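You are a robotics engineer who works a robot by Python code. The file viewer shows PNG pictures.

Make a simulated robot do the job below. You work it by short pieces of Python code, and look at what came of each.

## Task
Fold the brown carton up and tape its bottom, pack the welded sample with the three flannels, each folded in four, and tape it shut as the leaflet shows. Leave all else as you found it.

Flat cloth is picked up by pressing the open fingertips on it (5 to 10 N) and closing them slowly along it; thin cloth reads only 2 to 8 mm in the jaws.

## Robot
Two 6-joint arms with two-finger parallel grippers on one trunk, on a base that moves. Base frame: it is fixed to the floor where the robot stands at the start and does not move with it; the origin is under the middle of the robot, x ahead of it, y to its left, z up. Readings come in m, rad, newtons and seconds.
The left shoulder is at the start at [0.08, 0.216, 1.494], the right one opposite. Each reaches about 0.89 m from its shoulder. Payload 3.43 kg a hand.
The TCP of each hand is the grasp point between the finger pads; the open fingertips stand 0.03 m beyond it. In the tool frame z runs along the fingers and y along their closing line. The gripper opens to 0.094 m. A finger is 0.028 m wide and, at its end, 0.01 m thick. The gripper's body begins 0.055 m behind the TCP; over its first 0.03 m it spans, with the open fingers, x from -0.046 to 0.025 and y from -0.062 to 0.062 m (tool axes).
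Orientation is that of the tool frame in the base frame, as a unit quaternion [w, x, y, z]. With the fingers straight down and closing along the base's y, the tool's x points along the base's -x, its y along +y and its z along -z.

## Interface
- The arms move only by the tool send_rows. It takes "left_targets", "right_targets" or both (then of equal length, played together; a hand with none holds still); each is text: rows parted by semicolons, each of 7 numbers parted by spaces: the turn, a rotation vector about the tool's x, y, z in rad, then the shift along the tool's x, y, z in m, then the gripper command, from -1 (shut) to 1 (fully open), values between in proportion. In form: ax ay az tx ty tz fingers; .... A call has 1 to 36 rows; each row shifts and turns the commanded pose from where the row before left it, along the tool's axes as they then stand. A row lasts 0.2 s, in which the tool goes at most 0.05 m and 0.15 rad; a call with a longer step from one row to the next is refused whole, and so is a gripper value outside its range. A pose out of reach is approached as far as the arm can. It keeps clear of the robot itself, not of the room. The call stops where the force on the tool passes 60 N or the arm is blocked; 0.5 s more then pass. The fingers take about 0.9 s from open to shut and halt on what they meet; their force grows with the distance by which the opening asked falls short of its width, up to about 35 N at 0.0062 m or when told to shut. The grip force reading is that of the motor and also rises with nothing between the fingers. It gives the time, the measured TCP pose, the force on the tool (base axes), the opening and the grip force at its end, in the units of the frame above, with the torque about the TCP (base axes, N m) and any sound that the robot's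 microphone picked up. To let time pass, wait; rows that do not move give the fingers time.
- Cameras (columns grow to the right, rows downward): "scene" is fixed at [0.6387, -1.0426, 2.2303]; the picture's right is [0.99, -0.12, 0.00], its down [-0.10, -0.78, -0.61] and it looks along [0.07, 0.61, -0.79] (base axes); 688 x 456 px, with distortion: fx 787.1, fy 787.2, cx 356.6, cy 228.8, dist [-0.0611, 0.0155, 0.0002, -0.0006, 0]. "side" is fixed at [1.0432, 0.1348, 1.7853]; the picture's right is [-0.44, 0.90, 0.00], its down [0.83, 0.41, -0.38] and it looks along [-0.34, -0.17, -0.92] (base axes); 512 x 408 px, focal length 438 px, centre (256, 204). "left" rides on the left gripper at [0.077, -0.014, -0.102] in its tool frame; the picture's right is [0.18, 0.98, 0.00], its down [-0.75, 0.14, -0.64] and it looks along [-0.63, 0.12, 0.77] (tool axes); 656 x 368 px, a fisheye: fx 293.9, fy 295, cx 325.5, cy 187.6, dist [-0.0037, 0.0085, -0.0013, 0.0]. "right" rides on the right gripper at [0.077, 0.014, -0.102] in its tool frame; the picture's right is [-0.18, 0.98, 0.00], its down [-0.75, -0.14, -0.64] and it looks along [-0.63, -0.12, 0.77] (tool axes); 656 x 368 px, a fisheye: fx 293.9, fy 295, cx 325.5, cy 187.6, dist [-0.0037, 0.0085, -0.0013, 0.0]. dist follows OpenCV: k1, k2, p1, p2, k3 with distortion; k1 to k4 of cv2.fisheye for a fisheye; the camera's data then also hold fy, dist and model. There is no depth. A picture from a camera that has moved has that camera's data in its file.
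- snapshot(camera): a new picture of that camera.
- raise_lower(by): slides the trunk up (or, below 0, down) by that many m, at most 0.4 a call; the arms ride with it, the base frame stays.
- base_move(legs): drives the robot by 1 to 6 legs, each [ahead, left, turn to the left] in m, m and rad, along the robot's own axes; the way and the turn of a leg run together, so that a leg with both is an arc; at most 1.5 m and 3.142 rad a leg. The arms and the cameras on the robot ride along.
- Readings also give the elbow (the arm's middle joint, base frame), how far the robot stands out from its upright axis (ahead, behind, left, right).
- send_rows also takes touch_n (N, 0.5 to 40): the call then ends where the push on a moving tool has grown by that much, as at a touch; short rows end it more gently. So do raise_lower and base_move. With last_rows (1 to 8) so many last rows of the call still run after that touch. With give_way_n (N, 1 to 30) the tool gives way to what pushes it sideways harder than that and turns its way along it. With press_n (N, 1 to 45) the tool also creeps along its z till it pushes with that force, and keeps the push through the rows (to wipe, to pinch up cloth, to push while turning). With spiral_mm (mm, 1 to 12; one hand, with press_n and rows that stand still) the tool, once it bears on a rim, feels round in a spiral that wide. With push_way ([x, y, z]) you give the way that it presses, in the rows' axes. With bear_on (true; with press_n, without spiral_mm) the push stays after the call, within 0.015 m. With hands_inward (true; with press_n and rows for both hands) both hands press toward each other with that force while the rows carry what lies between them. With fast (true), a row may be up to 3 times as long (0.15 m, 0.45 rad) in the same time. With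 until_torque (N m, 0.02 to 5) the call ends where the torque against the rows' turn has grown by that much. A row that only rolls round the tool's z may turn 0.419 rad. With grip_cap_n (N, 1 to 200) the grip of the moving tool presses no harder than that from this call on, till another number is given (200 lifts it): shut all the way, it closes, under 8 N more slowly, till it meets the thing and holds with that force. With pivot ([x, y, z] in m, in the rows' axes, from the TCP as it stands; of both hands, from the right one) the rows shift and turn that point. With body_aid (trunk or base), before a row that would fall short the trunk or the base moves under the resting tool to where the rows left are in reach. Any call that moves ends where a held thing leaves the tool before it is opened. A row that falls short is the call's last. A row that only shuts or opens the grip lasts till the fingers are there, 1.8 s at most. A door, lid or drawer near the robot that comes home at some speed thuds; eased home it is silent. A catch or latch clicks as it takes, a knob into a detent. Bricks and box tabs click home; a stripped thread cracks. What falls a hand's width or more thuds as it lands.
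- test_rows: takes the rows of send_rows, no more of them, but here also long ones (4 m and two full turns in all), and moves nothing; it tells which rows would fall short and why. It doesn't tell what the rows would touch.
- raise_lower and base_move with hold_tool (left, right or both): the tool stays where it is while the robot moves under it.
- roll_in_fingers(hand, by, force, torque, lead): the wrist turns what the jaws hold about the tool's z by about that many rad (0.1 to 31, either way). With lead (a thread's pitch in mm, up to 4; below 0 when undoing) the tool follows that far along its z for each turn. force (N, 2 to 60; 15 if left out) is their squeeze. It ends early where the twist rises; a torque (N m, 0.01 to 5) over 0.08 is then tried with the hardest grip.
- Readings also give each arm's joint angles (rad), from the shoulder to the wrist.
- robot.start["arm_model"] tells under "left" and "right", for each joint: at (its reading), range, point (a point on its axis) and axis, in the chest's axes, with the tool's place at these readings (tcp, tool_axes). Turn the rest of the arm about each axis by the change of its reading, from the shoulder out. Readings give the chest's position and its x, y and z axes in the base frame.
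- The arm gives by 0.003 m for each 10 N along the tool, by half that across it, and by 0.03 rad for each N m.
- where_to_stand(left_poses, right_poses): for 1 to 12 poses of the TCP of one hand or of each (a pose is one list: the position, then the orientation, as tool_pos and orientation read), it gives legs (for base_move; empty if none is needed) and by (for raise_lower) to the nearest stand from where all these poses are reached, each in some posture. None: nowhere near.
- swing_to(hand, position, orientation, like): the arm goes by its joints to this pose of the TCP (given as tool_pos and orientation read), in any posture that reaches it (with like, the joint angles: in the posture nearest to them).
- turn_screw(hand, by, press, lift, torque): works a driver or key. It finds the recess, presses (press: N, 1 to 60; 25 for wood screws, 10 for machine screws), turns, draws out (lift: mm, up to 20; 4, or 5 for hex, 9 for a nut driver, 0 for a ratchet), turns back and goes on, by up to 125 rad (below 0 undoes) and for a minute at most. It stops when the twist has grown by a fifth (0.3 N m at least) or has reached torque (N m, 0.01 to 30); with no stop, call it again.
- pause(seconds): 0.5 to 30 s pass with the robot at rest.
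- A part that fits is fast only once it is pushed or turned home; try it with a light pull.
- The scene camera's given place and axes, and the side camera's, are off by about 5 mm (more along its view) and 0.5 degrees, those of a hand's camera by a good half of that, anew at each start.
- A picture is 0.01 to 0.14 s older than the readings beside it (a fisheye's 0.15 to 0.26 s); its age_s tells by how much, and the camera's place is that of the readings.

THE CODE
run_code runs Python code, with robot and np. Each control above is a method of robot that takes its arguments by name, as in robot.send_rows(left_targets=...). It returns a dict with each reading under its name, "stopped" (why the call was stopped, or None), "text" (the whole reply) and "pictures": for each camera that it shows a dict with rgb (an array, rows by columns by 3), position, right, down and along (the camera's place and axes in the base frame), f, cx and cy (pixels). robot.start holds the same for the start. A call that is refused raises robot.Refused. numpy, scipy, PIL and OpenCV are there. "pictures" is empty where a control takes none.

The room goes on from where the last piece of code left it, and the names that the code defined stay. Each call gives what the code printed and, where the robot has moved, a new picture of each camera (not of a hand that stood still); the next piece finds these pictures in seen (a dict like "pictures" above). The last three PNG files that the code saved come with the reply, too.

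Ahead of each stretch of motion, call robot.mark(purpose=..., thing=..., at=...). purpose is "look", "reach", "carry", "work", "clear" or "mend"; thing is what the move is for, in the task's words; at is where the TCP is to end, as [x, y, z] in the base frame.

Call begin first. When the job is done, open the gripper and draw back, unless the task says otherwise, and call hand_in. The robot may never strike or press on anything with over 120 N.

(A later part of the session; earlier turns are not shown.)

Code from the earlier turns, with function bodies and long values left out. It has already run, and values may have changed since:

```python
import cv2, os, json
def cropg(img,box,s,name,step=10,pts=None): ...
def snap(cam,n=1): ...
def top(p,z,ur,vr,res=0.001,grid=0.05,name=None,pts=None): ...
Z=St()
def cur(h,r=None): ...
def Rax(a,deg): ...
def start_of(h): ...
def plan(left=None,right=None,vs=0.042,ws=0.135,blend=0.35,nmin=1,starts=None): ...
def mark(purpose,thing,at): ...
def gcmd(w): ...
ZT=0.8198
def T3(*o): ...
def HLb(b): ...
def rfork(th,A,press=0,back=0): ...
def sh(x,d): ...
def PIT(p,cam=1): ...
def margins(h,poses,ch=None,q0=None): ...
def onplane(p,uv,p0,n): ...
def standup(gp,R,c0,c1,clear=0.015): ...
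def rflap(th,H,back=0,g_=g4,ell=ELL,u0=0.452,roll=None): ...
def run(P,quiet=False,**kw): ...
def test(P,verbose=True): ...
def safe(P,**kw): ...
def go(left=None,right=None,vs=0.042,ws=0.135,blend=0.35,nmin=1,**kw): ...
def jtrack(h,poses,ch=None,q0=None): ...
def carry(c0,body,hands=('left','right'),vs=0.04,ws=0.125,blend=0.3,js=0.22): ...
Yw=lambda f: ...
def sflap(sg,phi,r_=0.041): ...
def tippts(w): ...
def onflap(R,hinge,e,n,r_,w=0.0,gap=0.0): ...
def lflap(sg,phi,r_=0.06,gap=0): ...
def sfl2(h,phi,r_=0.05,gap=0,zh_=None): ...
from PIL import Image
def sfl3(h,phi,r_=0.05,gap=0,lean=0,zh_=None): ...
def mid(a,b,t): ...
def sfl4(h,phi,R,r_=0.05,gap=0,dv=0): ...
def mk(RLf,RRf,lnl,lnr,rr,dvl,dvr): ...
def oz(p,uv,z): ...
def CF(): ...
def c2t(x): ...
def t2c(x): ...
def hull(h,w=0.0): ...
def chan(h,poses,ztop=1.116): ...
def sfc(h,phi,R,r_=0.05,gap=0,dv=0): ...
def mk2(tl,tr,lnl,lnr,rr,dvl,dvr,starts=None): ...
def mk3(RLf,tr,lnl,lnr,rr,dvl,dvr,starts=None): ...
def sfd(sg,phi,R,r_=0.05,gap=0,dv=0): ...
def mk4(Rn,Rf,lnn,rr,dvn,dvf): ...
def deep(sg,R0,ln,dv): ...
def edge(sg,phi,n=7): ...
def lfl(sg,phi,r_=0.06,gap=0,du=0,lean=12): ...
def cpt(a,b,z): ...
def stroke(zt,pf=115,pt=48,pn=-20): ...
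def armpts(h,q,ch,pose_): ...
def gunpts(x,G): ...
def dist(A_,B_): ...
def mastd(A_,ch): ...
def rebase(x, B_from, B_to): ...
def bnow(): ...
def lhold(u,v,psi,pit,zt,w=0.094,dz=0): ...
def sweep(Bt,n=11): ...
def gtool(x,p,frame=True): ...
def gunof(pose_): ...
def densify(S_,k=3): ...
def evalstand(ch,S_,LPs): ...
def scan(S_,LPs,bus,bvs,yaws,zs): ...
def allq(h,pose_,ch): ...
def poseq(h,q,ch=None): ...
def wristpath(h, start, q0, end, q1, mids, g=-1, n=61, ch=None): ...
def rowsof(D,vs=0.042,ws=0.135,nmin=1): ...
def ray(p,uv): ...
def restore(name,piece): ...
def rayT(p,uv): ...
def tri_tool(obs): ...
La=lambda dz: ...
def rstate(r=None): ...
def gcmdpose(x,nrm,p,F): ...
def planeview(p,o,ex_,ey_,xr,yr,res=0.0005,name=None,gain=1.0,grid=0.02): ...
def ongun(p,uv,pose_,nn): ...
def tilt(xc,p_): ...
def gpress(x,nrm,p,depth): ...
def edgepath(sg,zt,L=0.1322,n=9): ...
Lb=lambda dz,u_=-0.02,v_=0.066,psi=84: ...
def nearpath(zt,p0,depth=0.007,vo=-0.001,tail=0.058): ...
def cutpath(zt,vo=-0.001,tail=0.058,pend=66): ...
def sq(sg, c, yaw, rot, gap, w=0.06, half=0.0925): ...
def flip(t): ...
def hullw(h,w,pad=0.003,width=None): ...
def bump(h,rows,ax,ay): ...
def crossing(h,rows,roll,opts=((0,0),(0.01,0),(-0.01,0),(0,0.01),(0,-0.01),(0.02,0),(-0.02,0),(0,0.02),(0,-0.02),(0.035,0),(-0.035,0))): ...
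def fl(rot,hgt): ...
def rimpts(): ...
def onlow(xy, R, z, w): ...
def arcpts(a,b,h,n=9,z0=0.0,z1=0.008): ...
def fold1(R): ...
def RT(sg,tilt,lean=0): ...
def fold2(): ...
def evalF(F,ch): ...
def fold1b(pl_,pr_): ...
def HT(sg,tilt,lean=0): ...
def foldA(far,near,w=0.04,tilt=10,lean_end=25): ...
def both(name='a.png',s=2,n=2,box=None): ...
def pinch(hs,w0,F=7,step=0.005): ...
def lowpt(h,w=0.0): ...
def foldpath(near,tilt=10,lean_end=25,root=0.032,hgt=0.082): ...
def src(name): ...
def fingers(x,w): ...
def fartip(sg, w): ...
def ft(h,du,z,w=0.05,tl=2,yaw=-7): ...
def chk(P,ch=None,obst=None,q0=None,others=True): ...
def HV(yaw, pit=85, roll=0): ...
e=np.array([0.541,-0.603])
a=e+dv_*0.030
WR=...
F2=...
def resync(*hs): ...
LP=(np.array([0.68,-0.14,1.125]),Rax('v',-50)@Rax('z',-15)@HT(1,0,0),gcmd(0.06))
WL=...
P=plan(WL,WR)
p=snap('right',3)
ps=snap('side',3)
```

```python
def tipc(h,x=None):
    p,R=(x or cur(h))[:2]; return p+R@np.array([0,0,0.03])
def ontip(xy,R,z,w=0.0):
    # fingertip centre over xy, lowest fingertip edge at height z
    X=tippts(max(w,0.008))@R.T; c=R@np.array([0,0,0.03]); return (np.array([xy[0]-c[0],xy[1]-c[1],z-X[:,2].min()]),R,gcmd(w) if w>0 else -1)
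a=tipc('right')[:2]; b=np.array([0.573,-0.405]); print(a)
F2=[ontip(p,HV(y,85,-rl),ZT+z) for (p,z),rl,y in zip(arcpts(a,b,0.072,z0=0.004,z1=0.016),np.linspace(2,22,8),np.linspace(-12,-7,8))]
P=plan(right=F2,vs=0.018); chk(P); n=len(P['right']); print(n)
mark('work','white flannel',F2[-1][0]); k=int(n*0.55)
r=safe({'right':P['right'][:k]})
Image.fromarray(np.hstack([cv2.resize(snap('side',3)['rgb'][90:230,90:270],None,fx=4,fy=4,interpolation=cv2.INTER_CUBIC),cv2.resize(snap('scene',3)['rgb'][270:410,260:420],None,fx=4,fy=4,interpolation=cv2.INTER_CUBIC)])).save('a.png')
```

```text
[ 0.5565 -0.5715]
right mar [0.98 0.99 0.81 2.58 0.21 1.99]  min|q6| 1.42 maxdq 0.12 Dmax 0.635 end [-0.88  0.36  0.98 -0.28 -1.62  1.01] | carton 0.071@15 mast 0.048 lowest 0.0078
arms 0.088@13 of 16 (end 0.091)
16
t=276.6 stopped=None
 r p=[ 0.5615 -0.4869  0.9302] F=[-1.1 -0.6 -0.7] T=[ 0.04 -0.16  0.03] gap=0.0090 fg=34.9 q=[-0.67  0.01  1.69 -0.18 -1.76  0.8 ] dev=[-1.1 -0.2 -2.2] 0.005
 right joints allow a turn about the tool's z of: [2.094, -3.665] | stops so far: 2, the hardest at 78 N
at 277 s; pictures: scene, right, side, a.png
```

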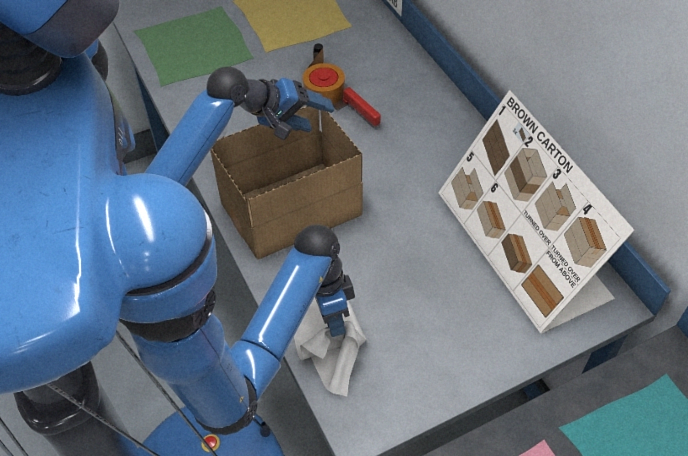

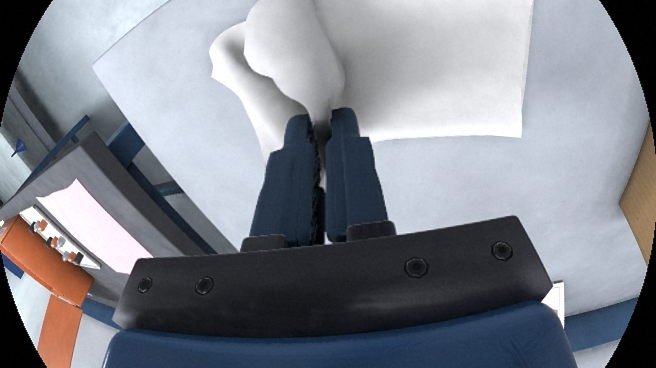

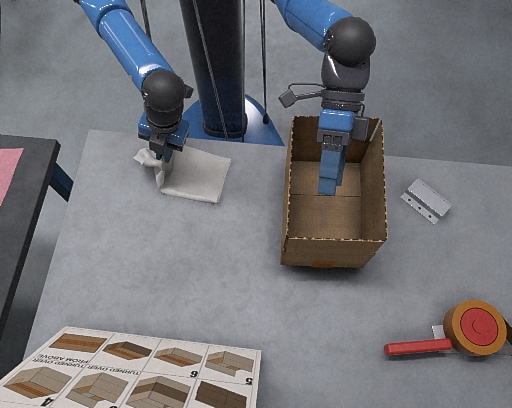

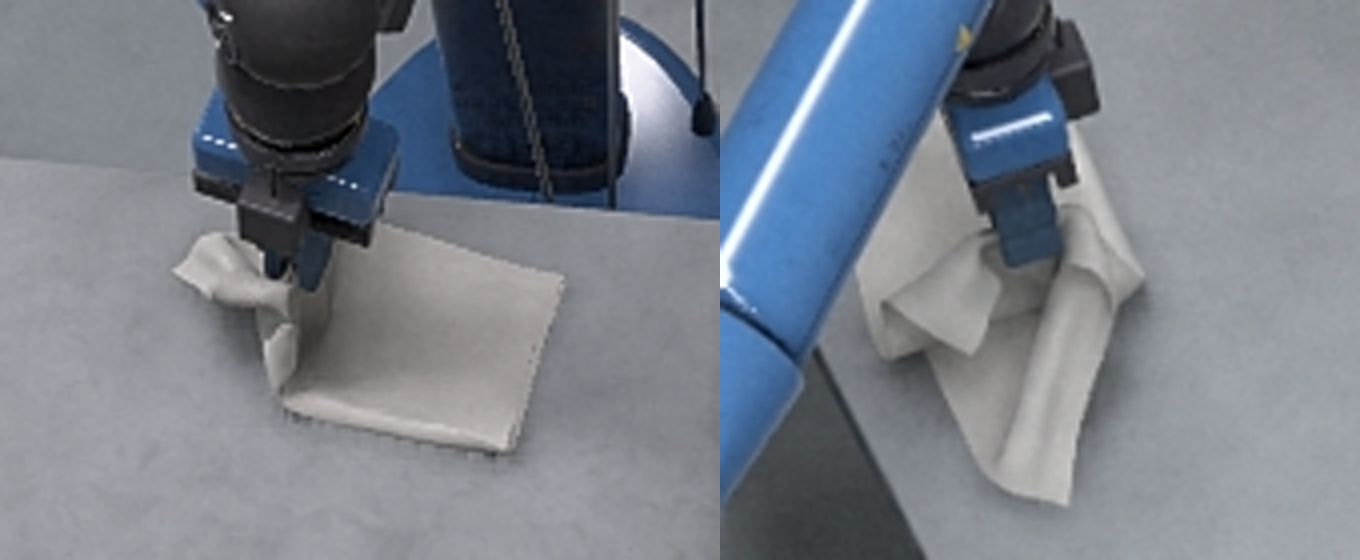

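```python
ps=snap('side',5); pc=snap('scene',5); pr=snap('right',4)
cropg(ps['rgb'],(120,130,240,215),10,'a.png')
cropg(pc['rgb'],(280,290,385,405),9,'b.png')
Image.fromarray(cv2.resize(pr['rgb'][:220,170:560],None,fx=3.2,fy=3.2,interpolation=cv2.INTER_CUBIC)).save('c.png')
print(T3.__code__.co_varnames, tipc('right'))
print(oz(pc,(346,396),ZT+0.003),oz(ps,(133,158),ZT+0.003),oz(pr,(213,78),ZT+0.003),oz(pr,(210,47),ZT+0.003))
```

```text
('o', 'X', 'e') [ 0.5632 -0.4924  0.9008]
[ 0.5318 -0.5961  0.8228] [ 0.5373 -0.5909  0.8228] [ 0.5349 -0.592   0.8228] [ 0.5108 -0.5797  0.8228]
at 277 s; pictures: a.png, b.png, c.png
```

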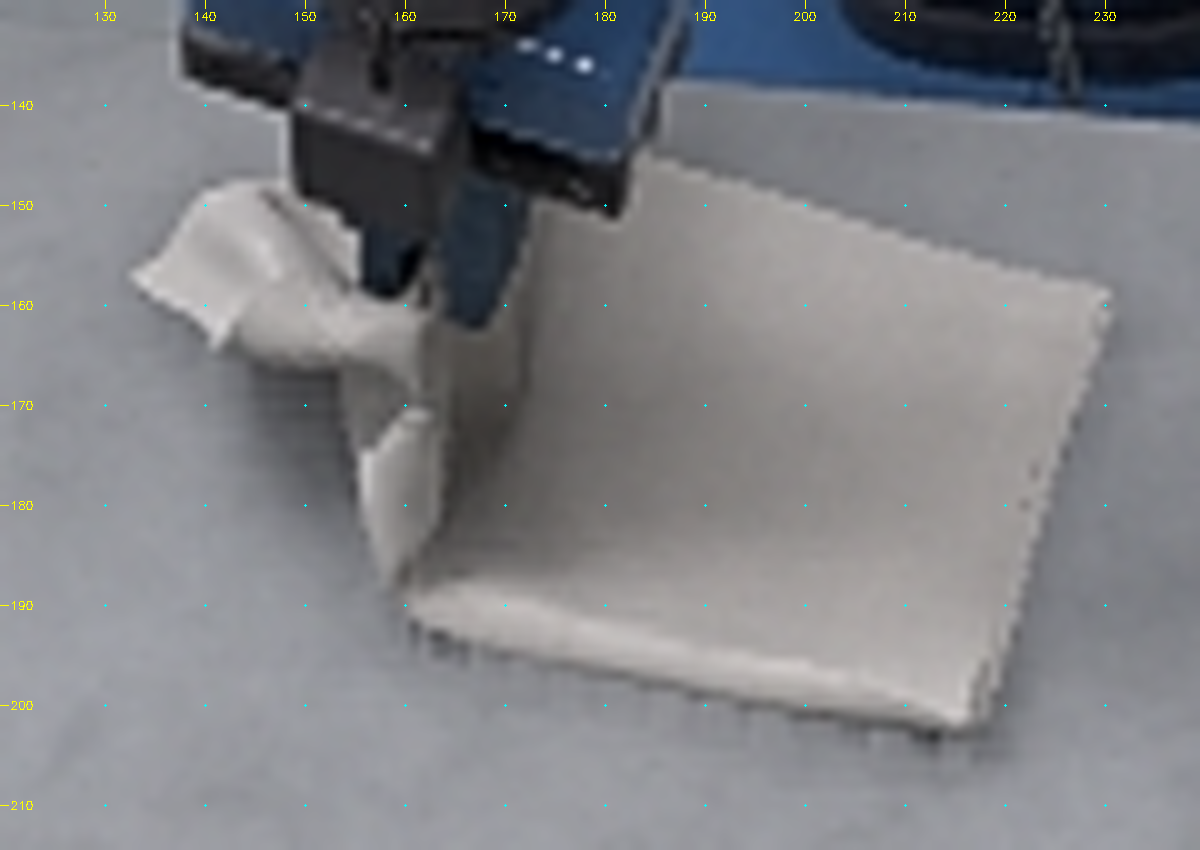

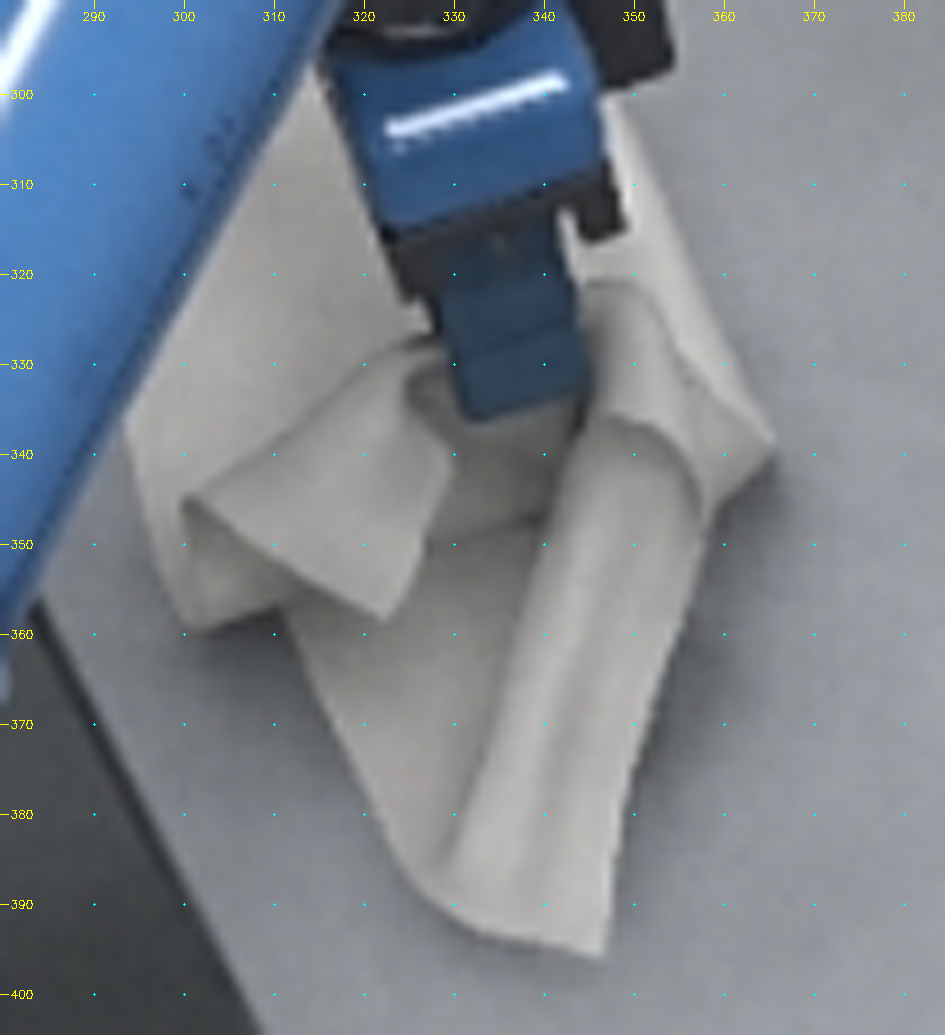

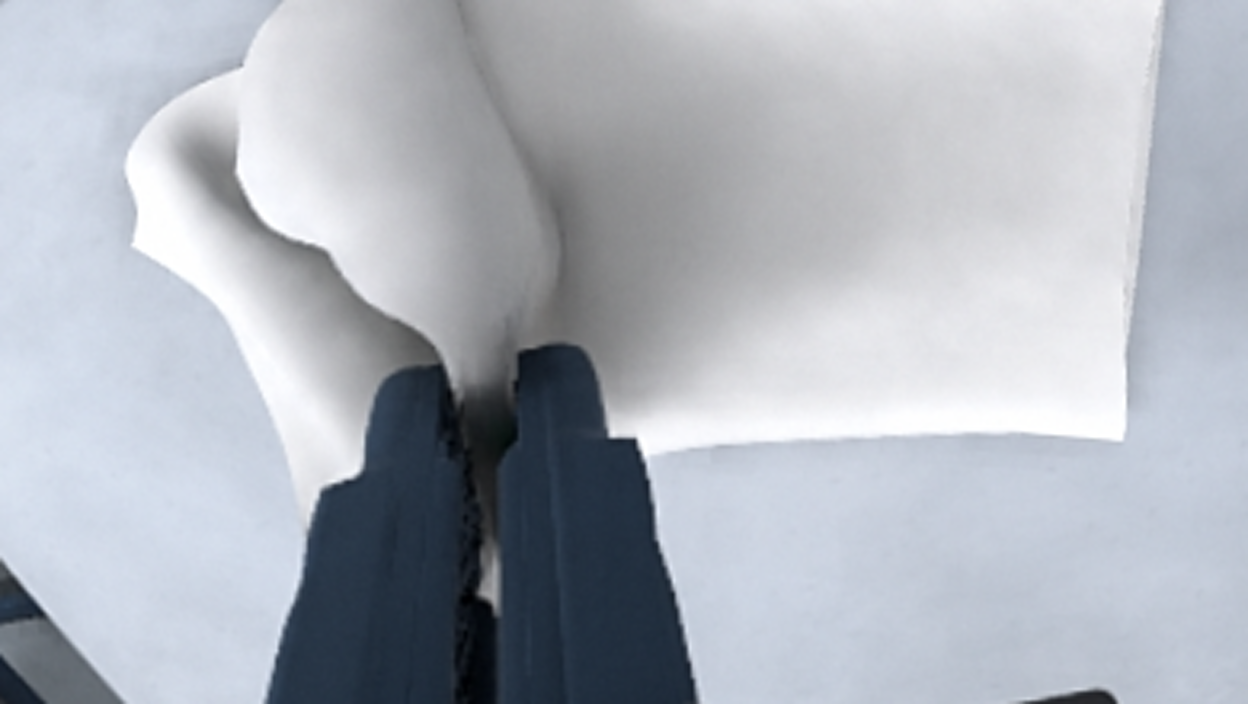

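```python
resync('right')
W=[ontip((0.572,-0.525),HV(-10,85,-7),ZT+0.068),ontip((0.578,-0.558),HV(-10,85,-3),ZT+0.048),ontip((0.572,-0.574),HV(-10,85,0),ZT+0.026),ontip((0.564,-0.575),HV(-11,85,0),ZT+0.012)]
P=plan(right=W,vs=0.016); chk(P)
mark('mend','white flannel',W[-1][0]); r=safe(P)
def look(boxs=(110,125,245,215),boxc=(275,280,395,410),name='a.png'):
    a=snap('side',3)['rgb'][boxs[1]:boxs[3],boxs[0]:boxs[2]]; b=snap('scene',3)['rgb'][boxc[1]:boxc[3],boxc[0]:boxc[2]]
    f=lambda i:cv2.resize(i,None,fx=600/i.shape[0],fy=600/i.shape[0],interpolation=cv2.INTER_CUBIC)[:600]
    Image.fromarray(np.hstack([f(a),f(b)])).save(name)
look()
Image.fromarray(cv2.resize(snap('right',3)['rgb'][:240,130:600],None,fx=2.6,fy=2.6,interpolation=cv2.INTER_CUBIC)).save('b.png')
```

```text
right mar [1.21 0.99 0.84 2.68 0.25 2.21]  min|q6| 1.42 maxdq 0.05 Dmax 0.515 end [-0.36 -0.16  1.66 -0.05 -1.42  0.55] | carton 0.194@0 mast 0.064 lowest 0.0120
arms 0.181@0 of 10 (end 0.303)
t=279.4 stopped=None
 r p=[ 0.5619 -0.5749  0.8618] F=[-0.5  0.1  0.7] T=[-0.02 -0.14  0.24] gap=0.0090 fg=34.9 q=[-0.35 -0.16  1.66 -0.04 -1.42  0.55] dev=[ 0.5 -0.4 -1.1] 0.003
 right joints allow a turn about the tool's z of: [2.443, -3.491] | stops so far: 2, the hardest at 78 N
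at 279 s; pictures: scene, right, side, a.png, b.png
```

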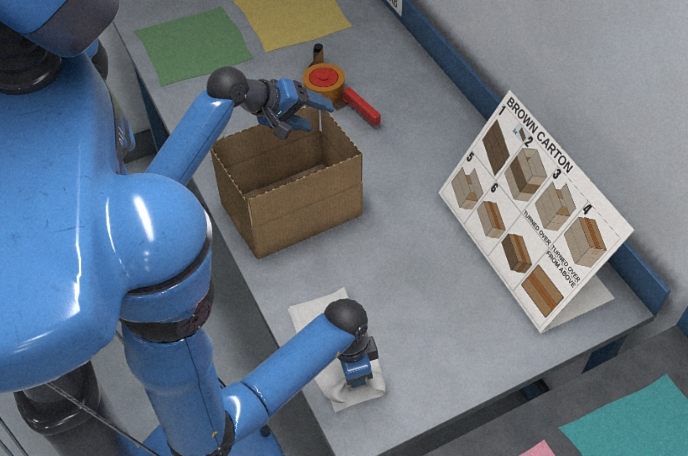

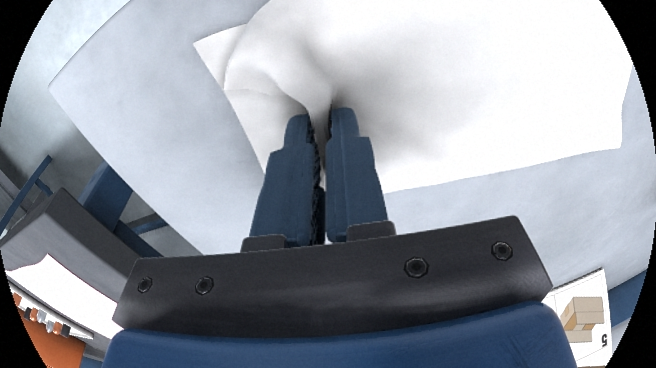

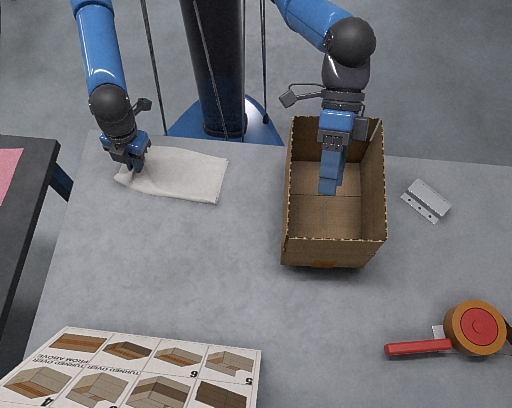

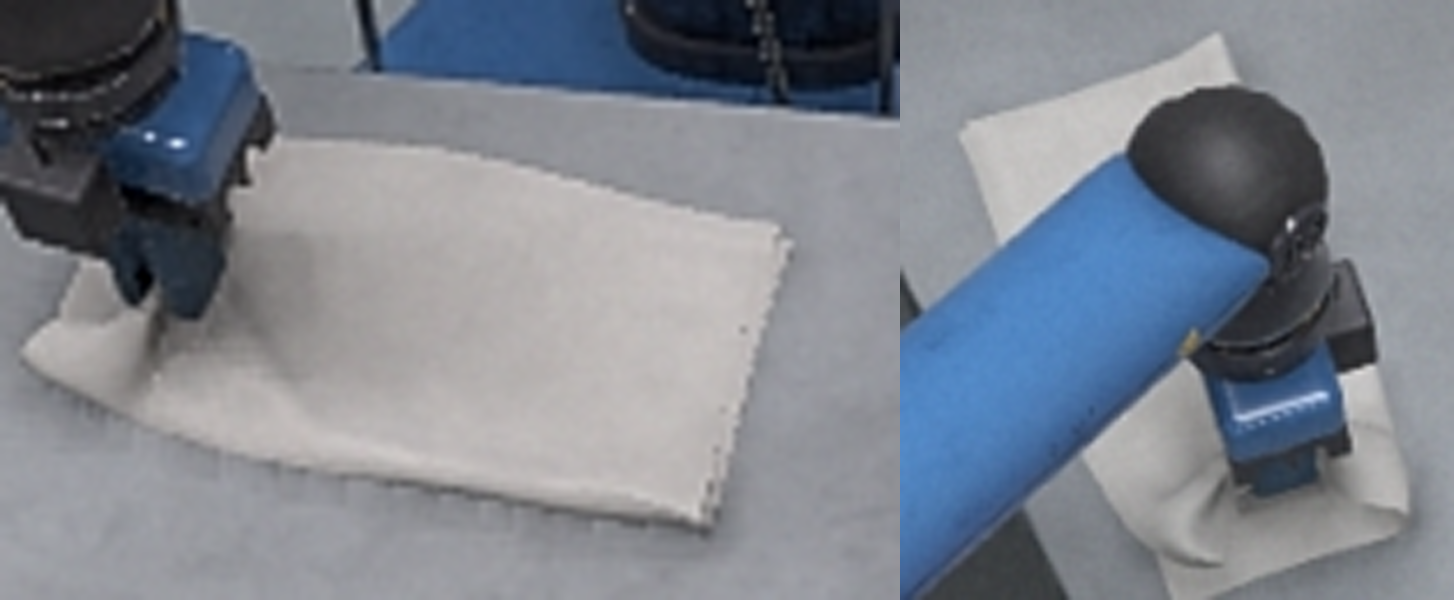

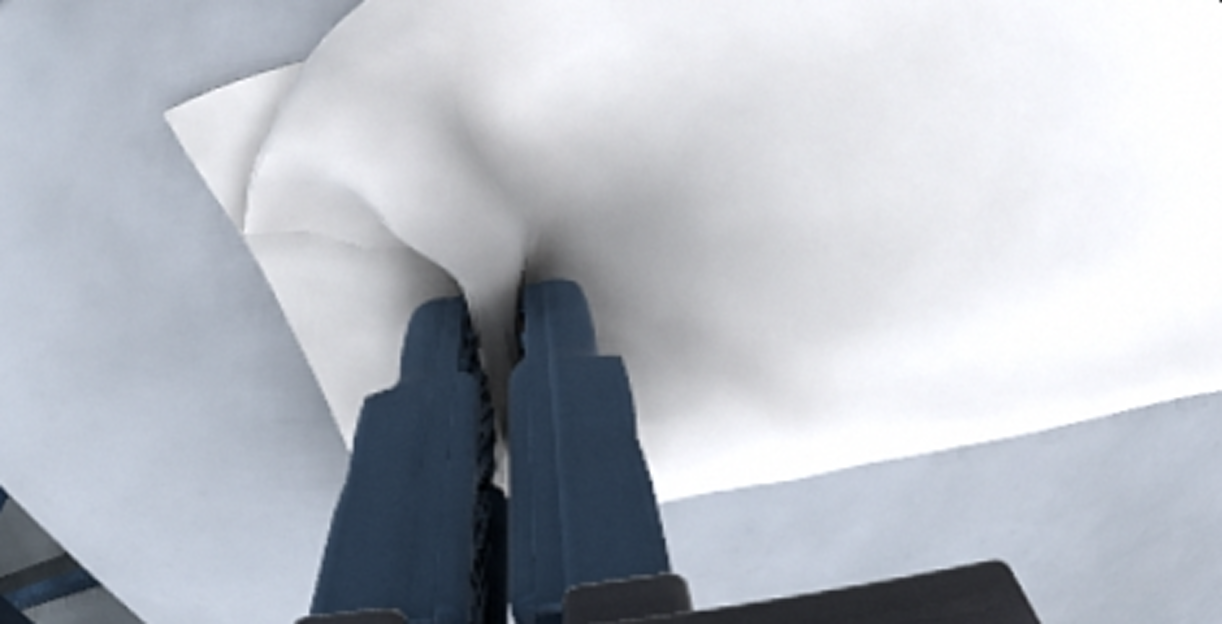

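```python
resync('right')
R=HV(-11,88,0)
r=go(right=[ontip((0.556,-0.573),R,ZT+0.0045)],vs=0.008,quiet=True)
W=[ontip((0.556-0.0015*t,-0.573-0.008*t),R,ZT+0.0045,0.009+0.033*t) for t in np.linspace(0,1,8)[1:]]
mark('mend','white flannel',W[-1][0]); r=run({'right':W})
look()
Image.fromarray(cv2.resize(snap('right',3)['rgb'][:240,130:600],None,fx=2.6,fy=2.6,interpolation=cv2.INTER_CUBIC)).save('b.png'); print(lowpt('right',0.042)-[0,0,ZT])
```

```text
t=281.7 stopped=None
 r p=[ 0.5533 -0.5808  0.855 ] F=[-1.4  0.8  0.2] T=[-0.12 -0.24 -0.04] gap=0.0418 fg=0.1 q=[-0.32 -0.16  1.63 -0.01 -1.44  0.51] dev=[-0.1 -0.   0.2] 0.004
 right joints allow a turn about the tool's z of: [2.443, -3.491] | stops so far: 2, the hardest at 78 N
[ 0.5517 -0.5843  0.0054]
at 282 s; pictures: scene, right, side, a.png, b.png
```

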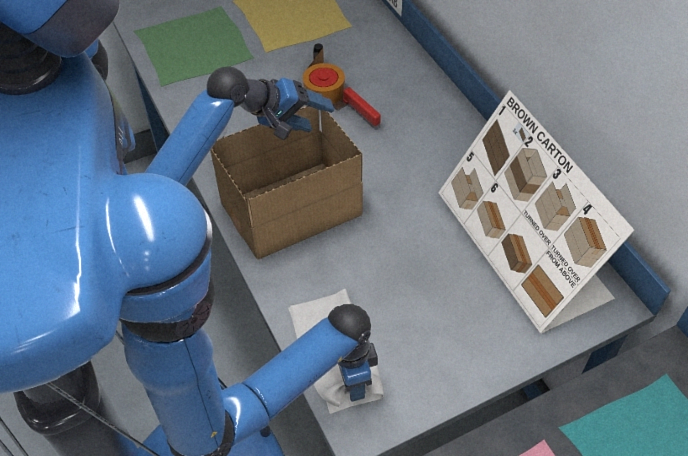

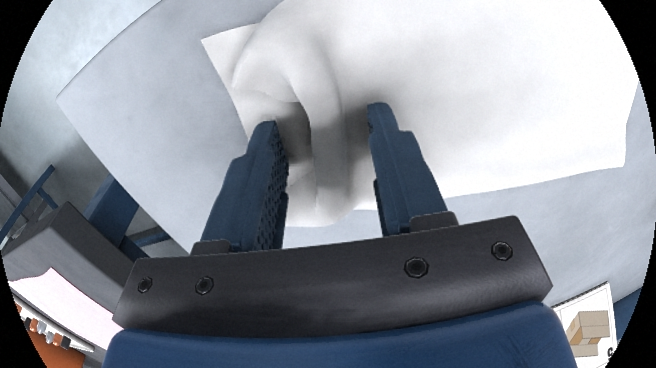

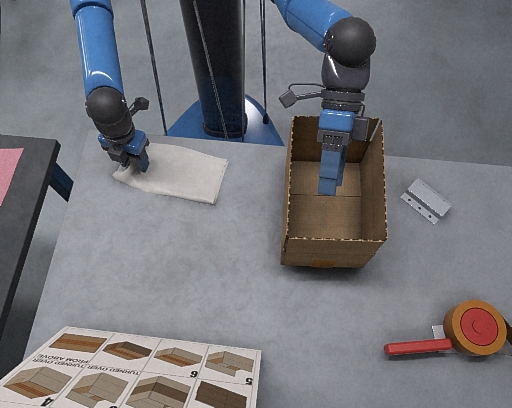

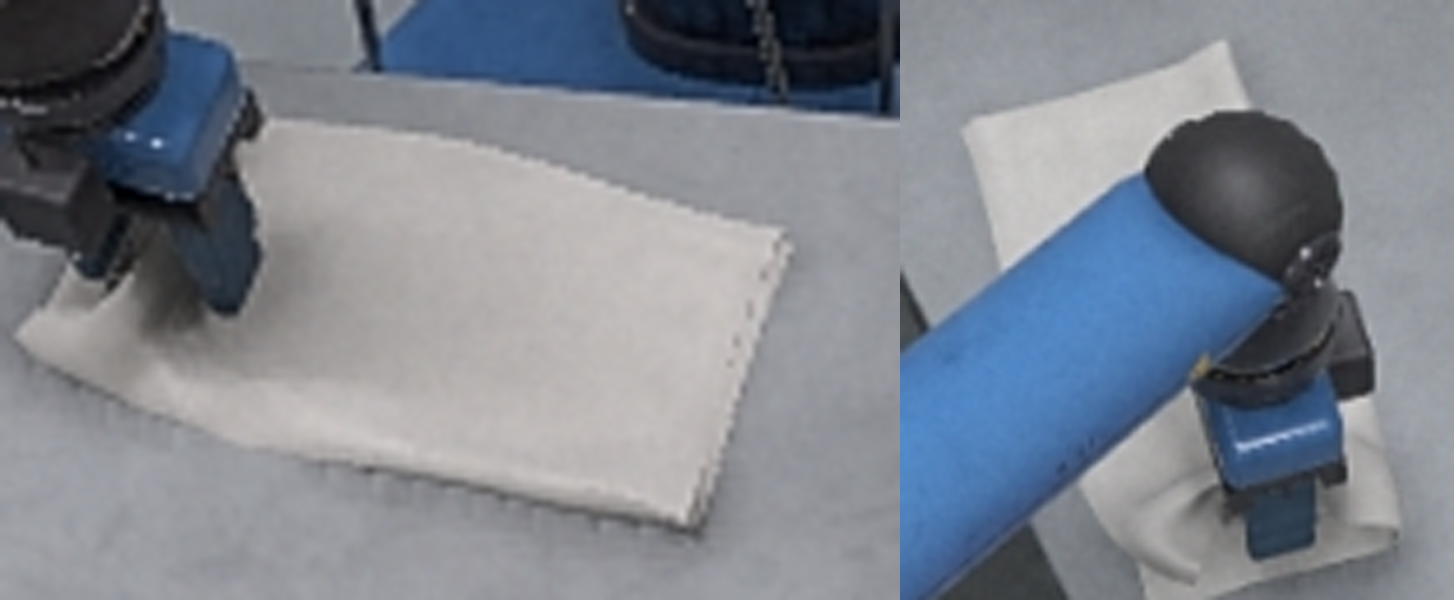

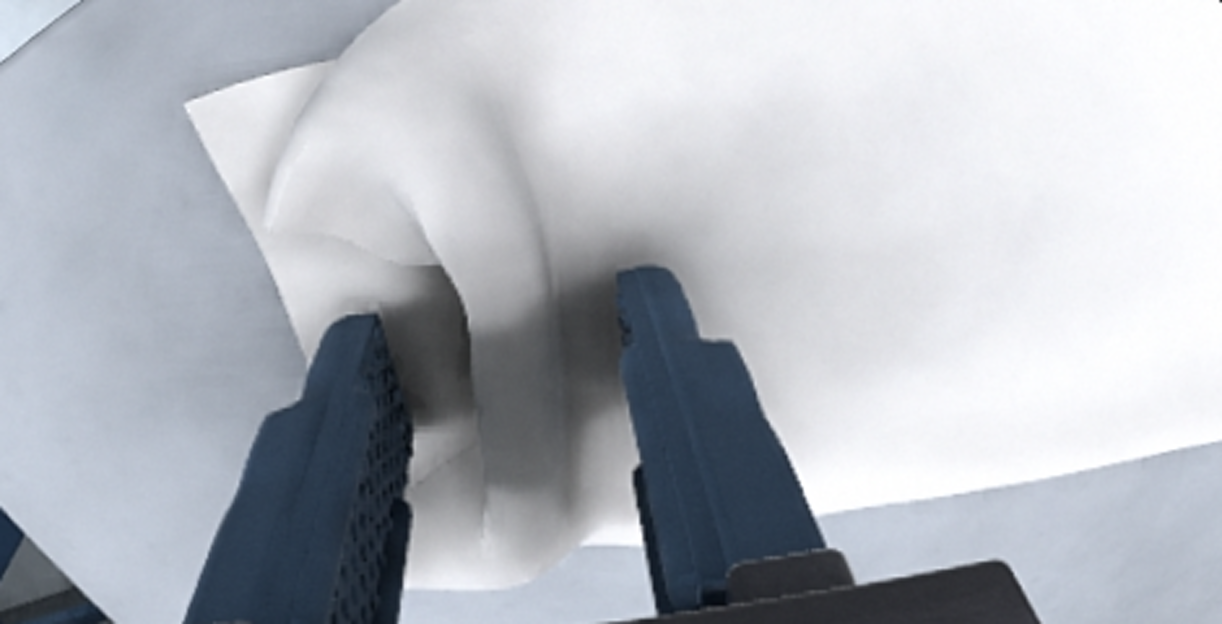

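```python
ps=snap('side',5); pc=snap('scene',5); pr=snap('right',4)
g=lambda im:np.clip((im.astype(float)-110)*1.8,0,255).astype(np.uint8)
cropg(np.clip((pc['rgb'].astype(float)-90)*2.0,0,255).astype(np.uint8),(300,350,395,420),12,'a.png')
im=top(pr,ZT+0.005,(0.46,0.65),(-0.66,-0.50),0.00022,0.01)
Image.fromarray(im).save('b.png')
cropg(g(pr['rgb']),(180,0,400,150),6,'c.png')
```

```text
at 282 s; pictures: a.png, b.png, c.png
```

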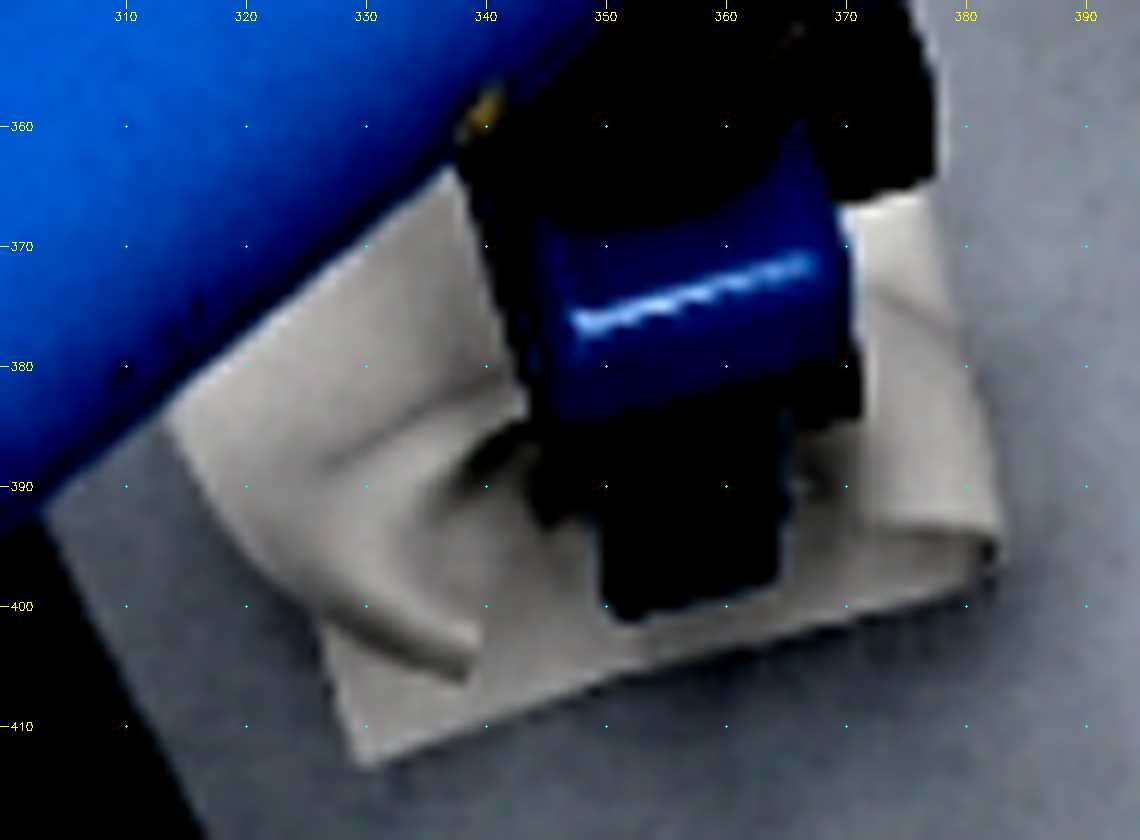

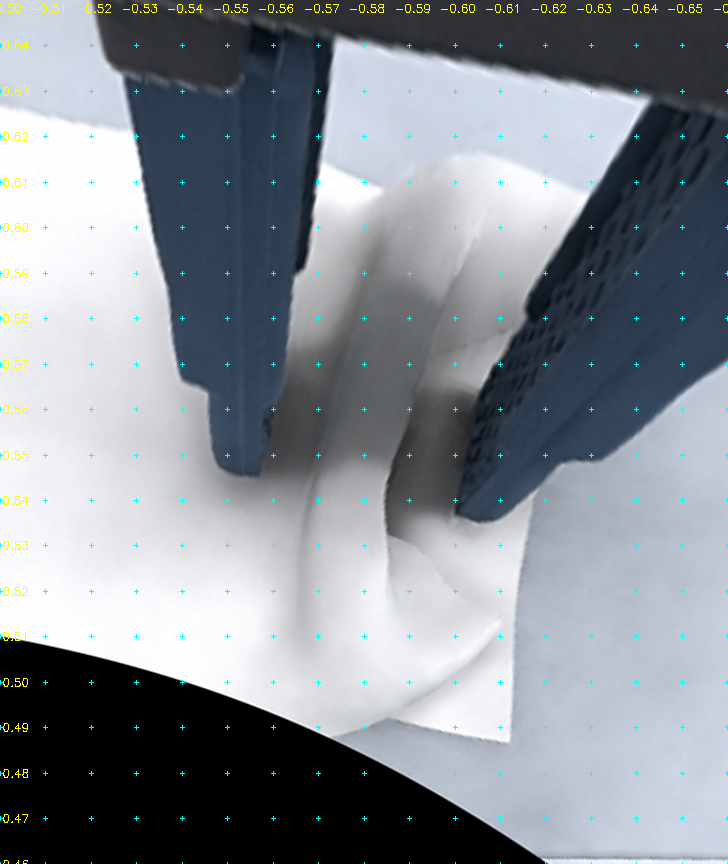

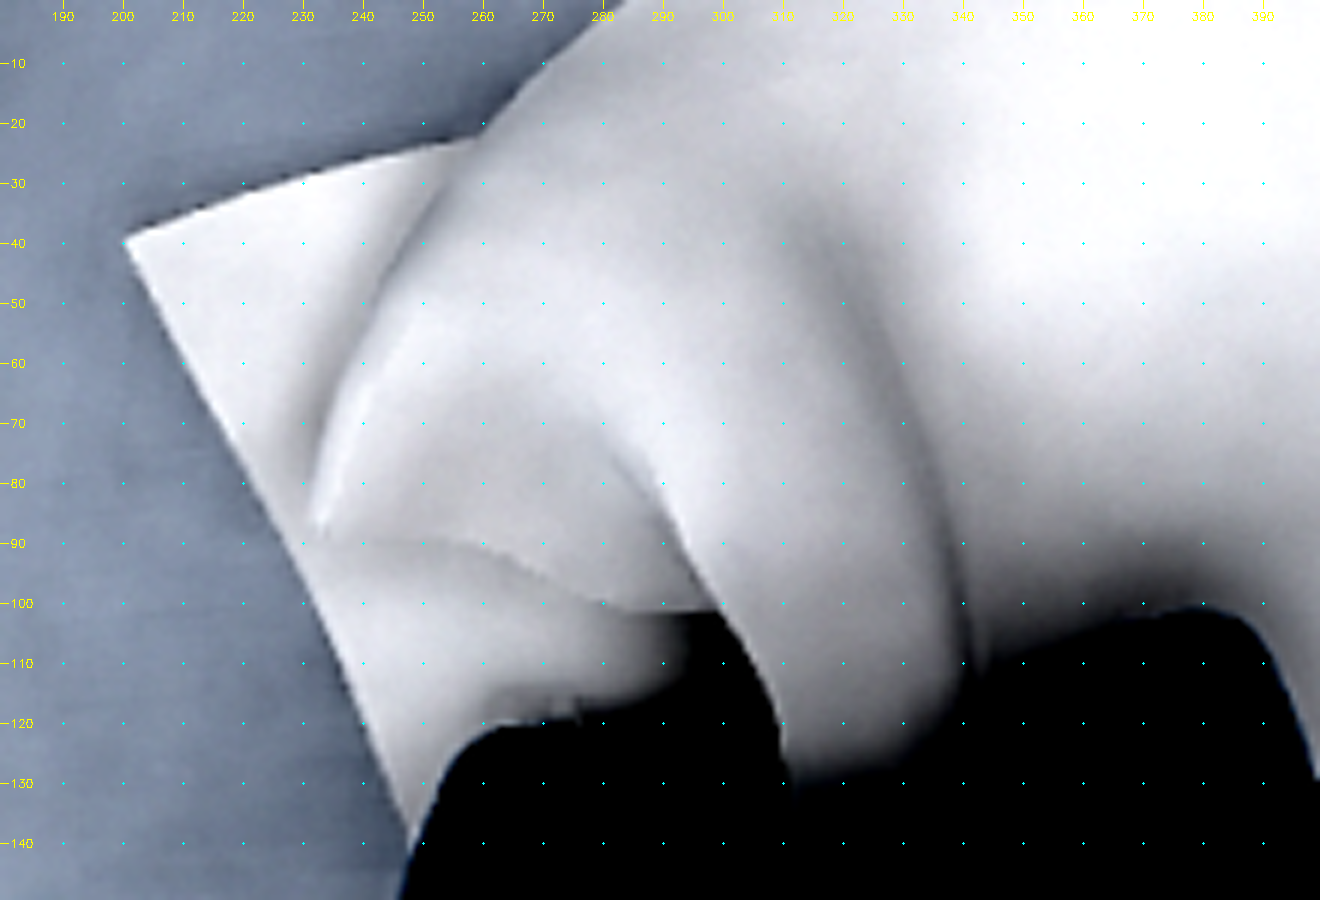

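```python
def onfinger(xy,R,z,w,side):
    # the lowest point of one fingertip (side=+1: tool +y) over xy at height z
    T=tippts(w); T=T[T[:,1]*side>0]; X=T@R.T; lo=X[X[:,2]<X[:,2].min()+0.0006].mean(0)
    return (np.array([xy[0]-lo[0],xy[1]-lo[1],z-X[:,2].min()]),R,gcmd(w))
resync('right')
R=HV(-5,82,10); print((R@[0,1,0]).round(2),(R@[0,0,1]).round(2))
W=[sh(start_of('right')[:2]+(gcmd(0.042),),[-0.008,0,0.016]),onfinger((0.510,-0.5985),R,ZT+0.018,0.042,-1),onfinger((0.510,-0.5985),R,ZT+0.0038,0.042,-1)]
for x in W: print([ (f[f[:,2].argmin()]-[0,0,ZT]).round(4) for f in fingers(x,0.042)])
mark('mend','white flannel',W[-1][0]); r=go(right=W,vs=0.014,blend=0.25)
Image.fromarray(top(snap('right',3),ZT+0.005,(0.45,0.64),(-0.66,-0.50),0.00025,0.01)).save('b.png'); look(); print(fingers(cur('right'),0.042)[1][:,2].min()-ZT)
```

```text
[0.09 0.98 0.17] [ 0.15  0.16 -0.98]
[array([ 0.5368, -0.5567,  0.0207]), array([ 0.5284, -0.5999,  0.0207])]
[array([ 0.514 , -0.5528,  0.026 ]), array([ 0.5097, -0.601 ,  0.018 ])]
[array([ 0.514 , -0.5528,  0.0118]), array([ 0.5097, -0.601 ,  0.0038])]
t=283.2 stopped=None
 r p=[ 0.5216 -0.5807  0.8595] F=[-0.2 -0.   0.8] T=[0.   0.03 0.19] gap=0.0418 fg=0.0 q=[-0.26 -0.33  1.78  0.12 -1.26  0.34] dev=[ 0.3 -0.   0.5] 0.002
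 right joints allow a turn about the tool's z of: [2.618, -3.316] | stops so far: 2, the hardest at 78 N
0.00434702312999713
at 283 s; pictures: scene, right, side, b.png, a.png
```

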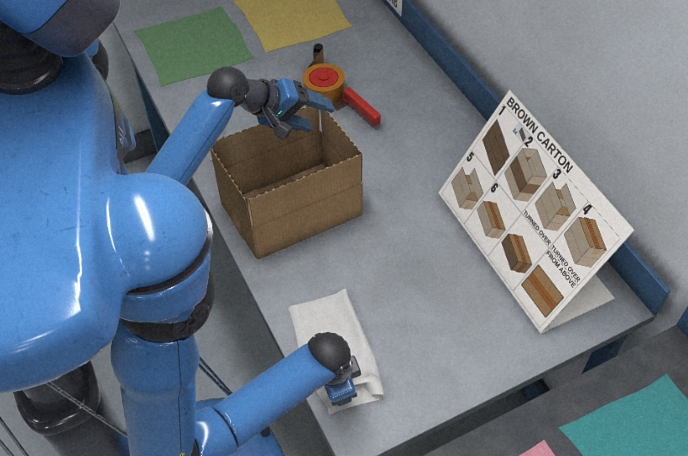

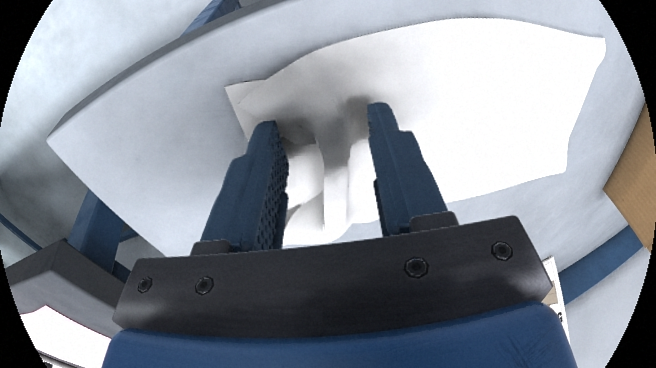

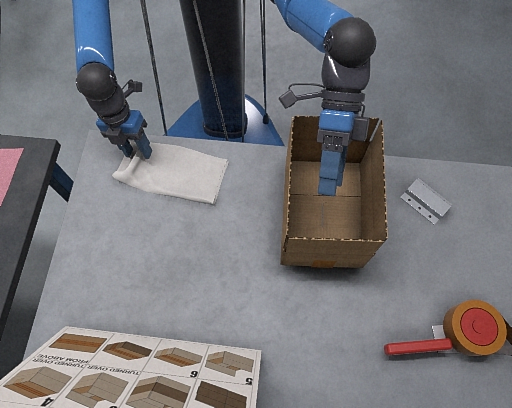

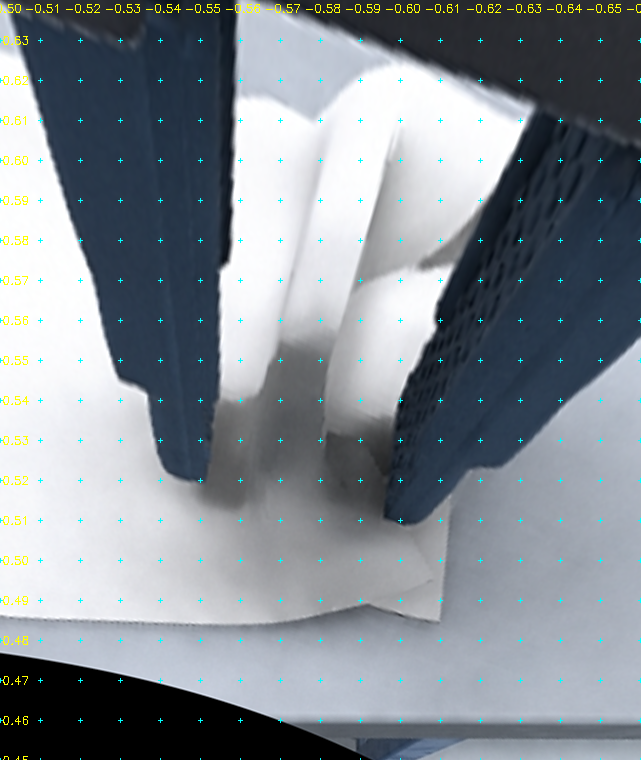

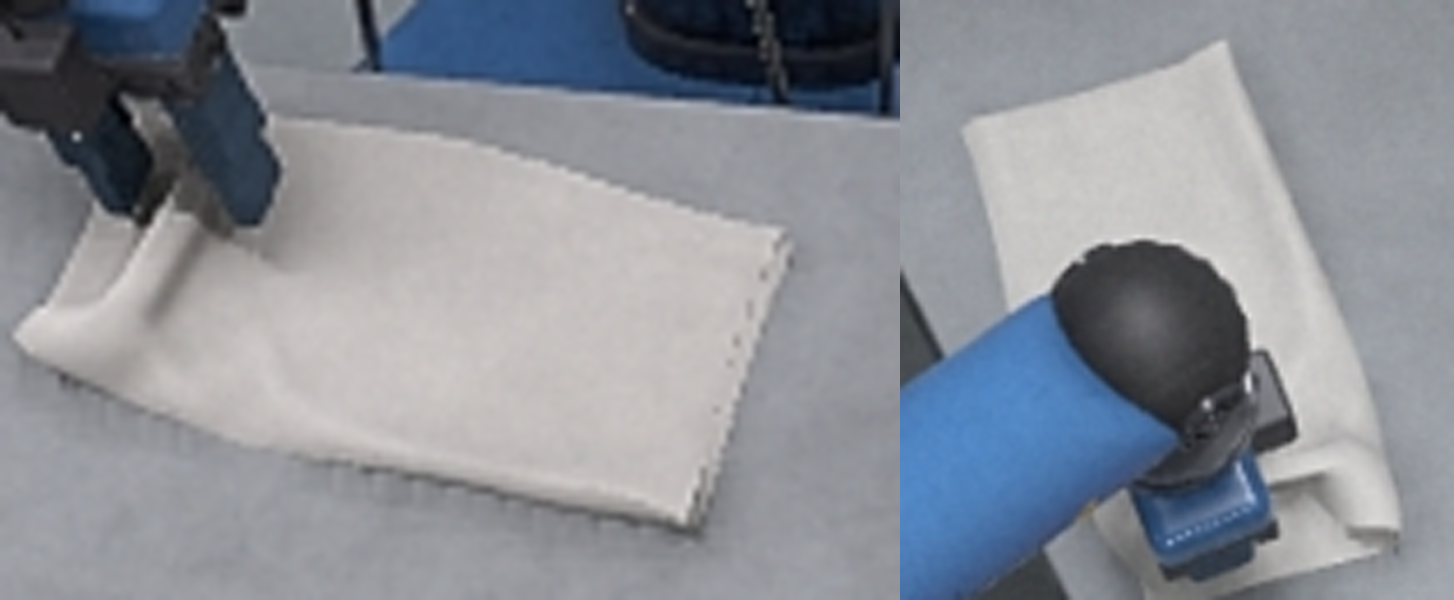

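```python
W=[onfinger((0.508,-0.5995),R,ZT+0.003,0.042,-1),onfinger((0.494,-0.607),R,ZT+0.003,0.042,-1)]
mark('mend','white flannel',W[-1][0]); r=go(right=W,vs=0.006)
Image.fromarray(top(snap('right',3),ZT+0.005,(0.45,0.64),(-0.66,-0.50),0.00025,0.01)).save('b.png'); look(); print(fingers(cur('right'),0.042)[1][:,2].min()-ZT)
```

```text
t=284.3 stopped=None
 r p=[ 0.5059 -0.5896  0.8587] F=[-0.8  0.5  0.7] T=[ 0.05 -0.01  0.16] gap=0.0418 fg=0.0 q=[-0.24 -0.37  1.8   0.12 -1.25  0.31] dev=[ 0.6 -0.4  0.5] 0.004
 right joints allow a turn about the tool's z of: [2.618, -3.316] | stops so far: 2, the hardest at 78 N
0.003545136212059874
at 284 s; pictures: scene, right, side, b.png, a.png
```

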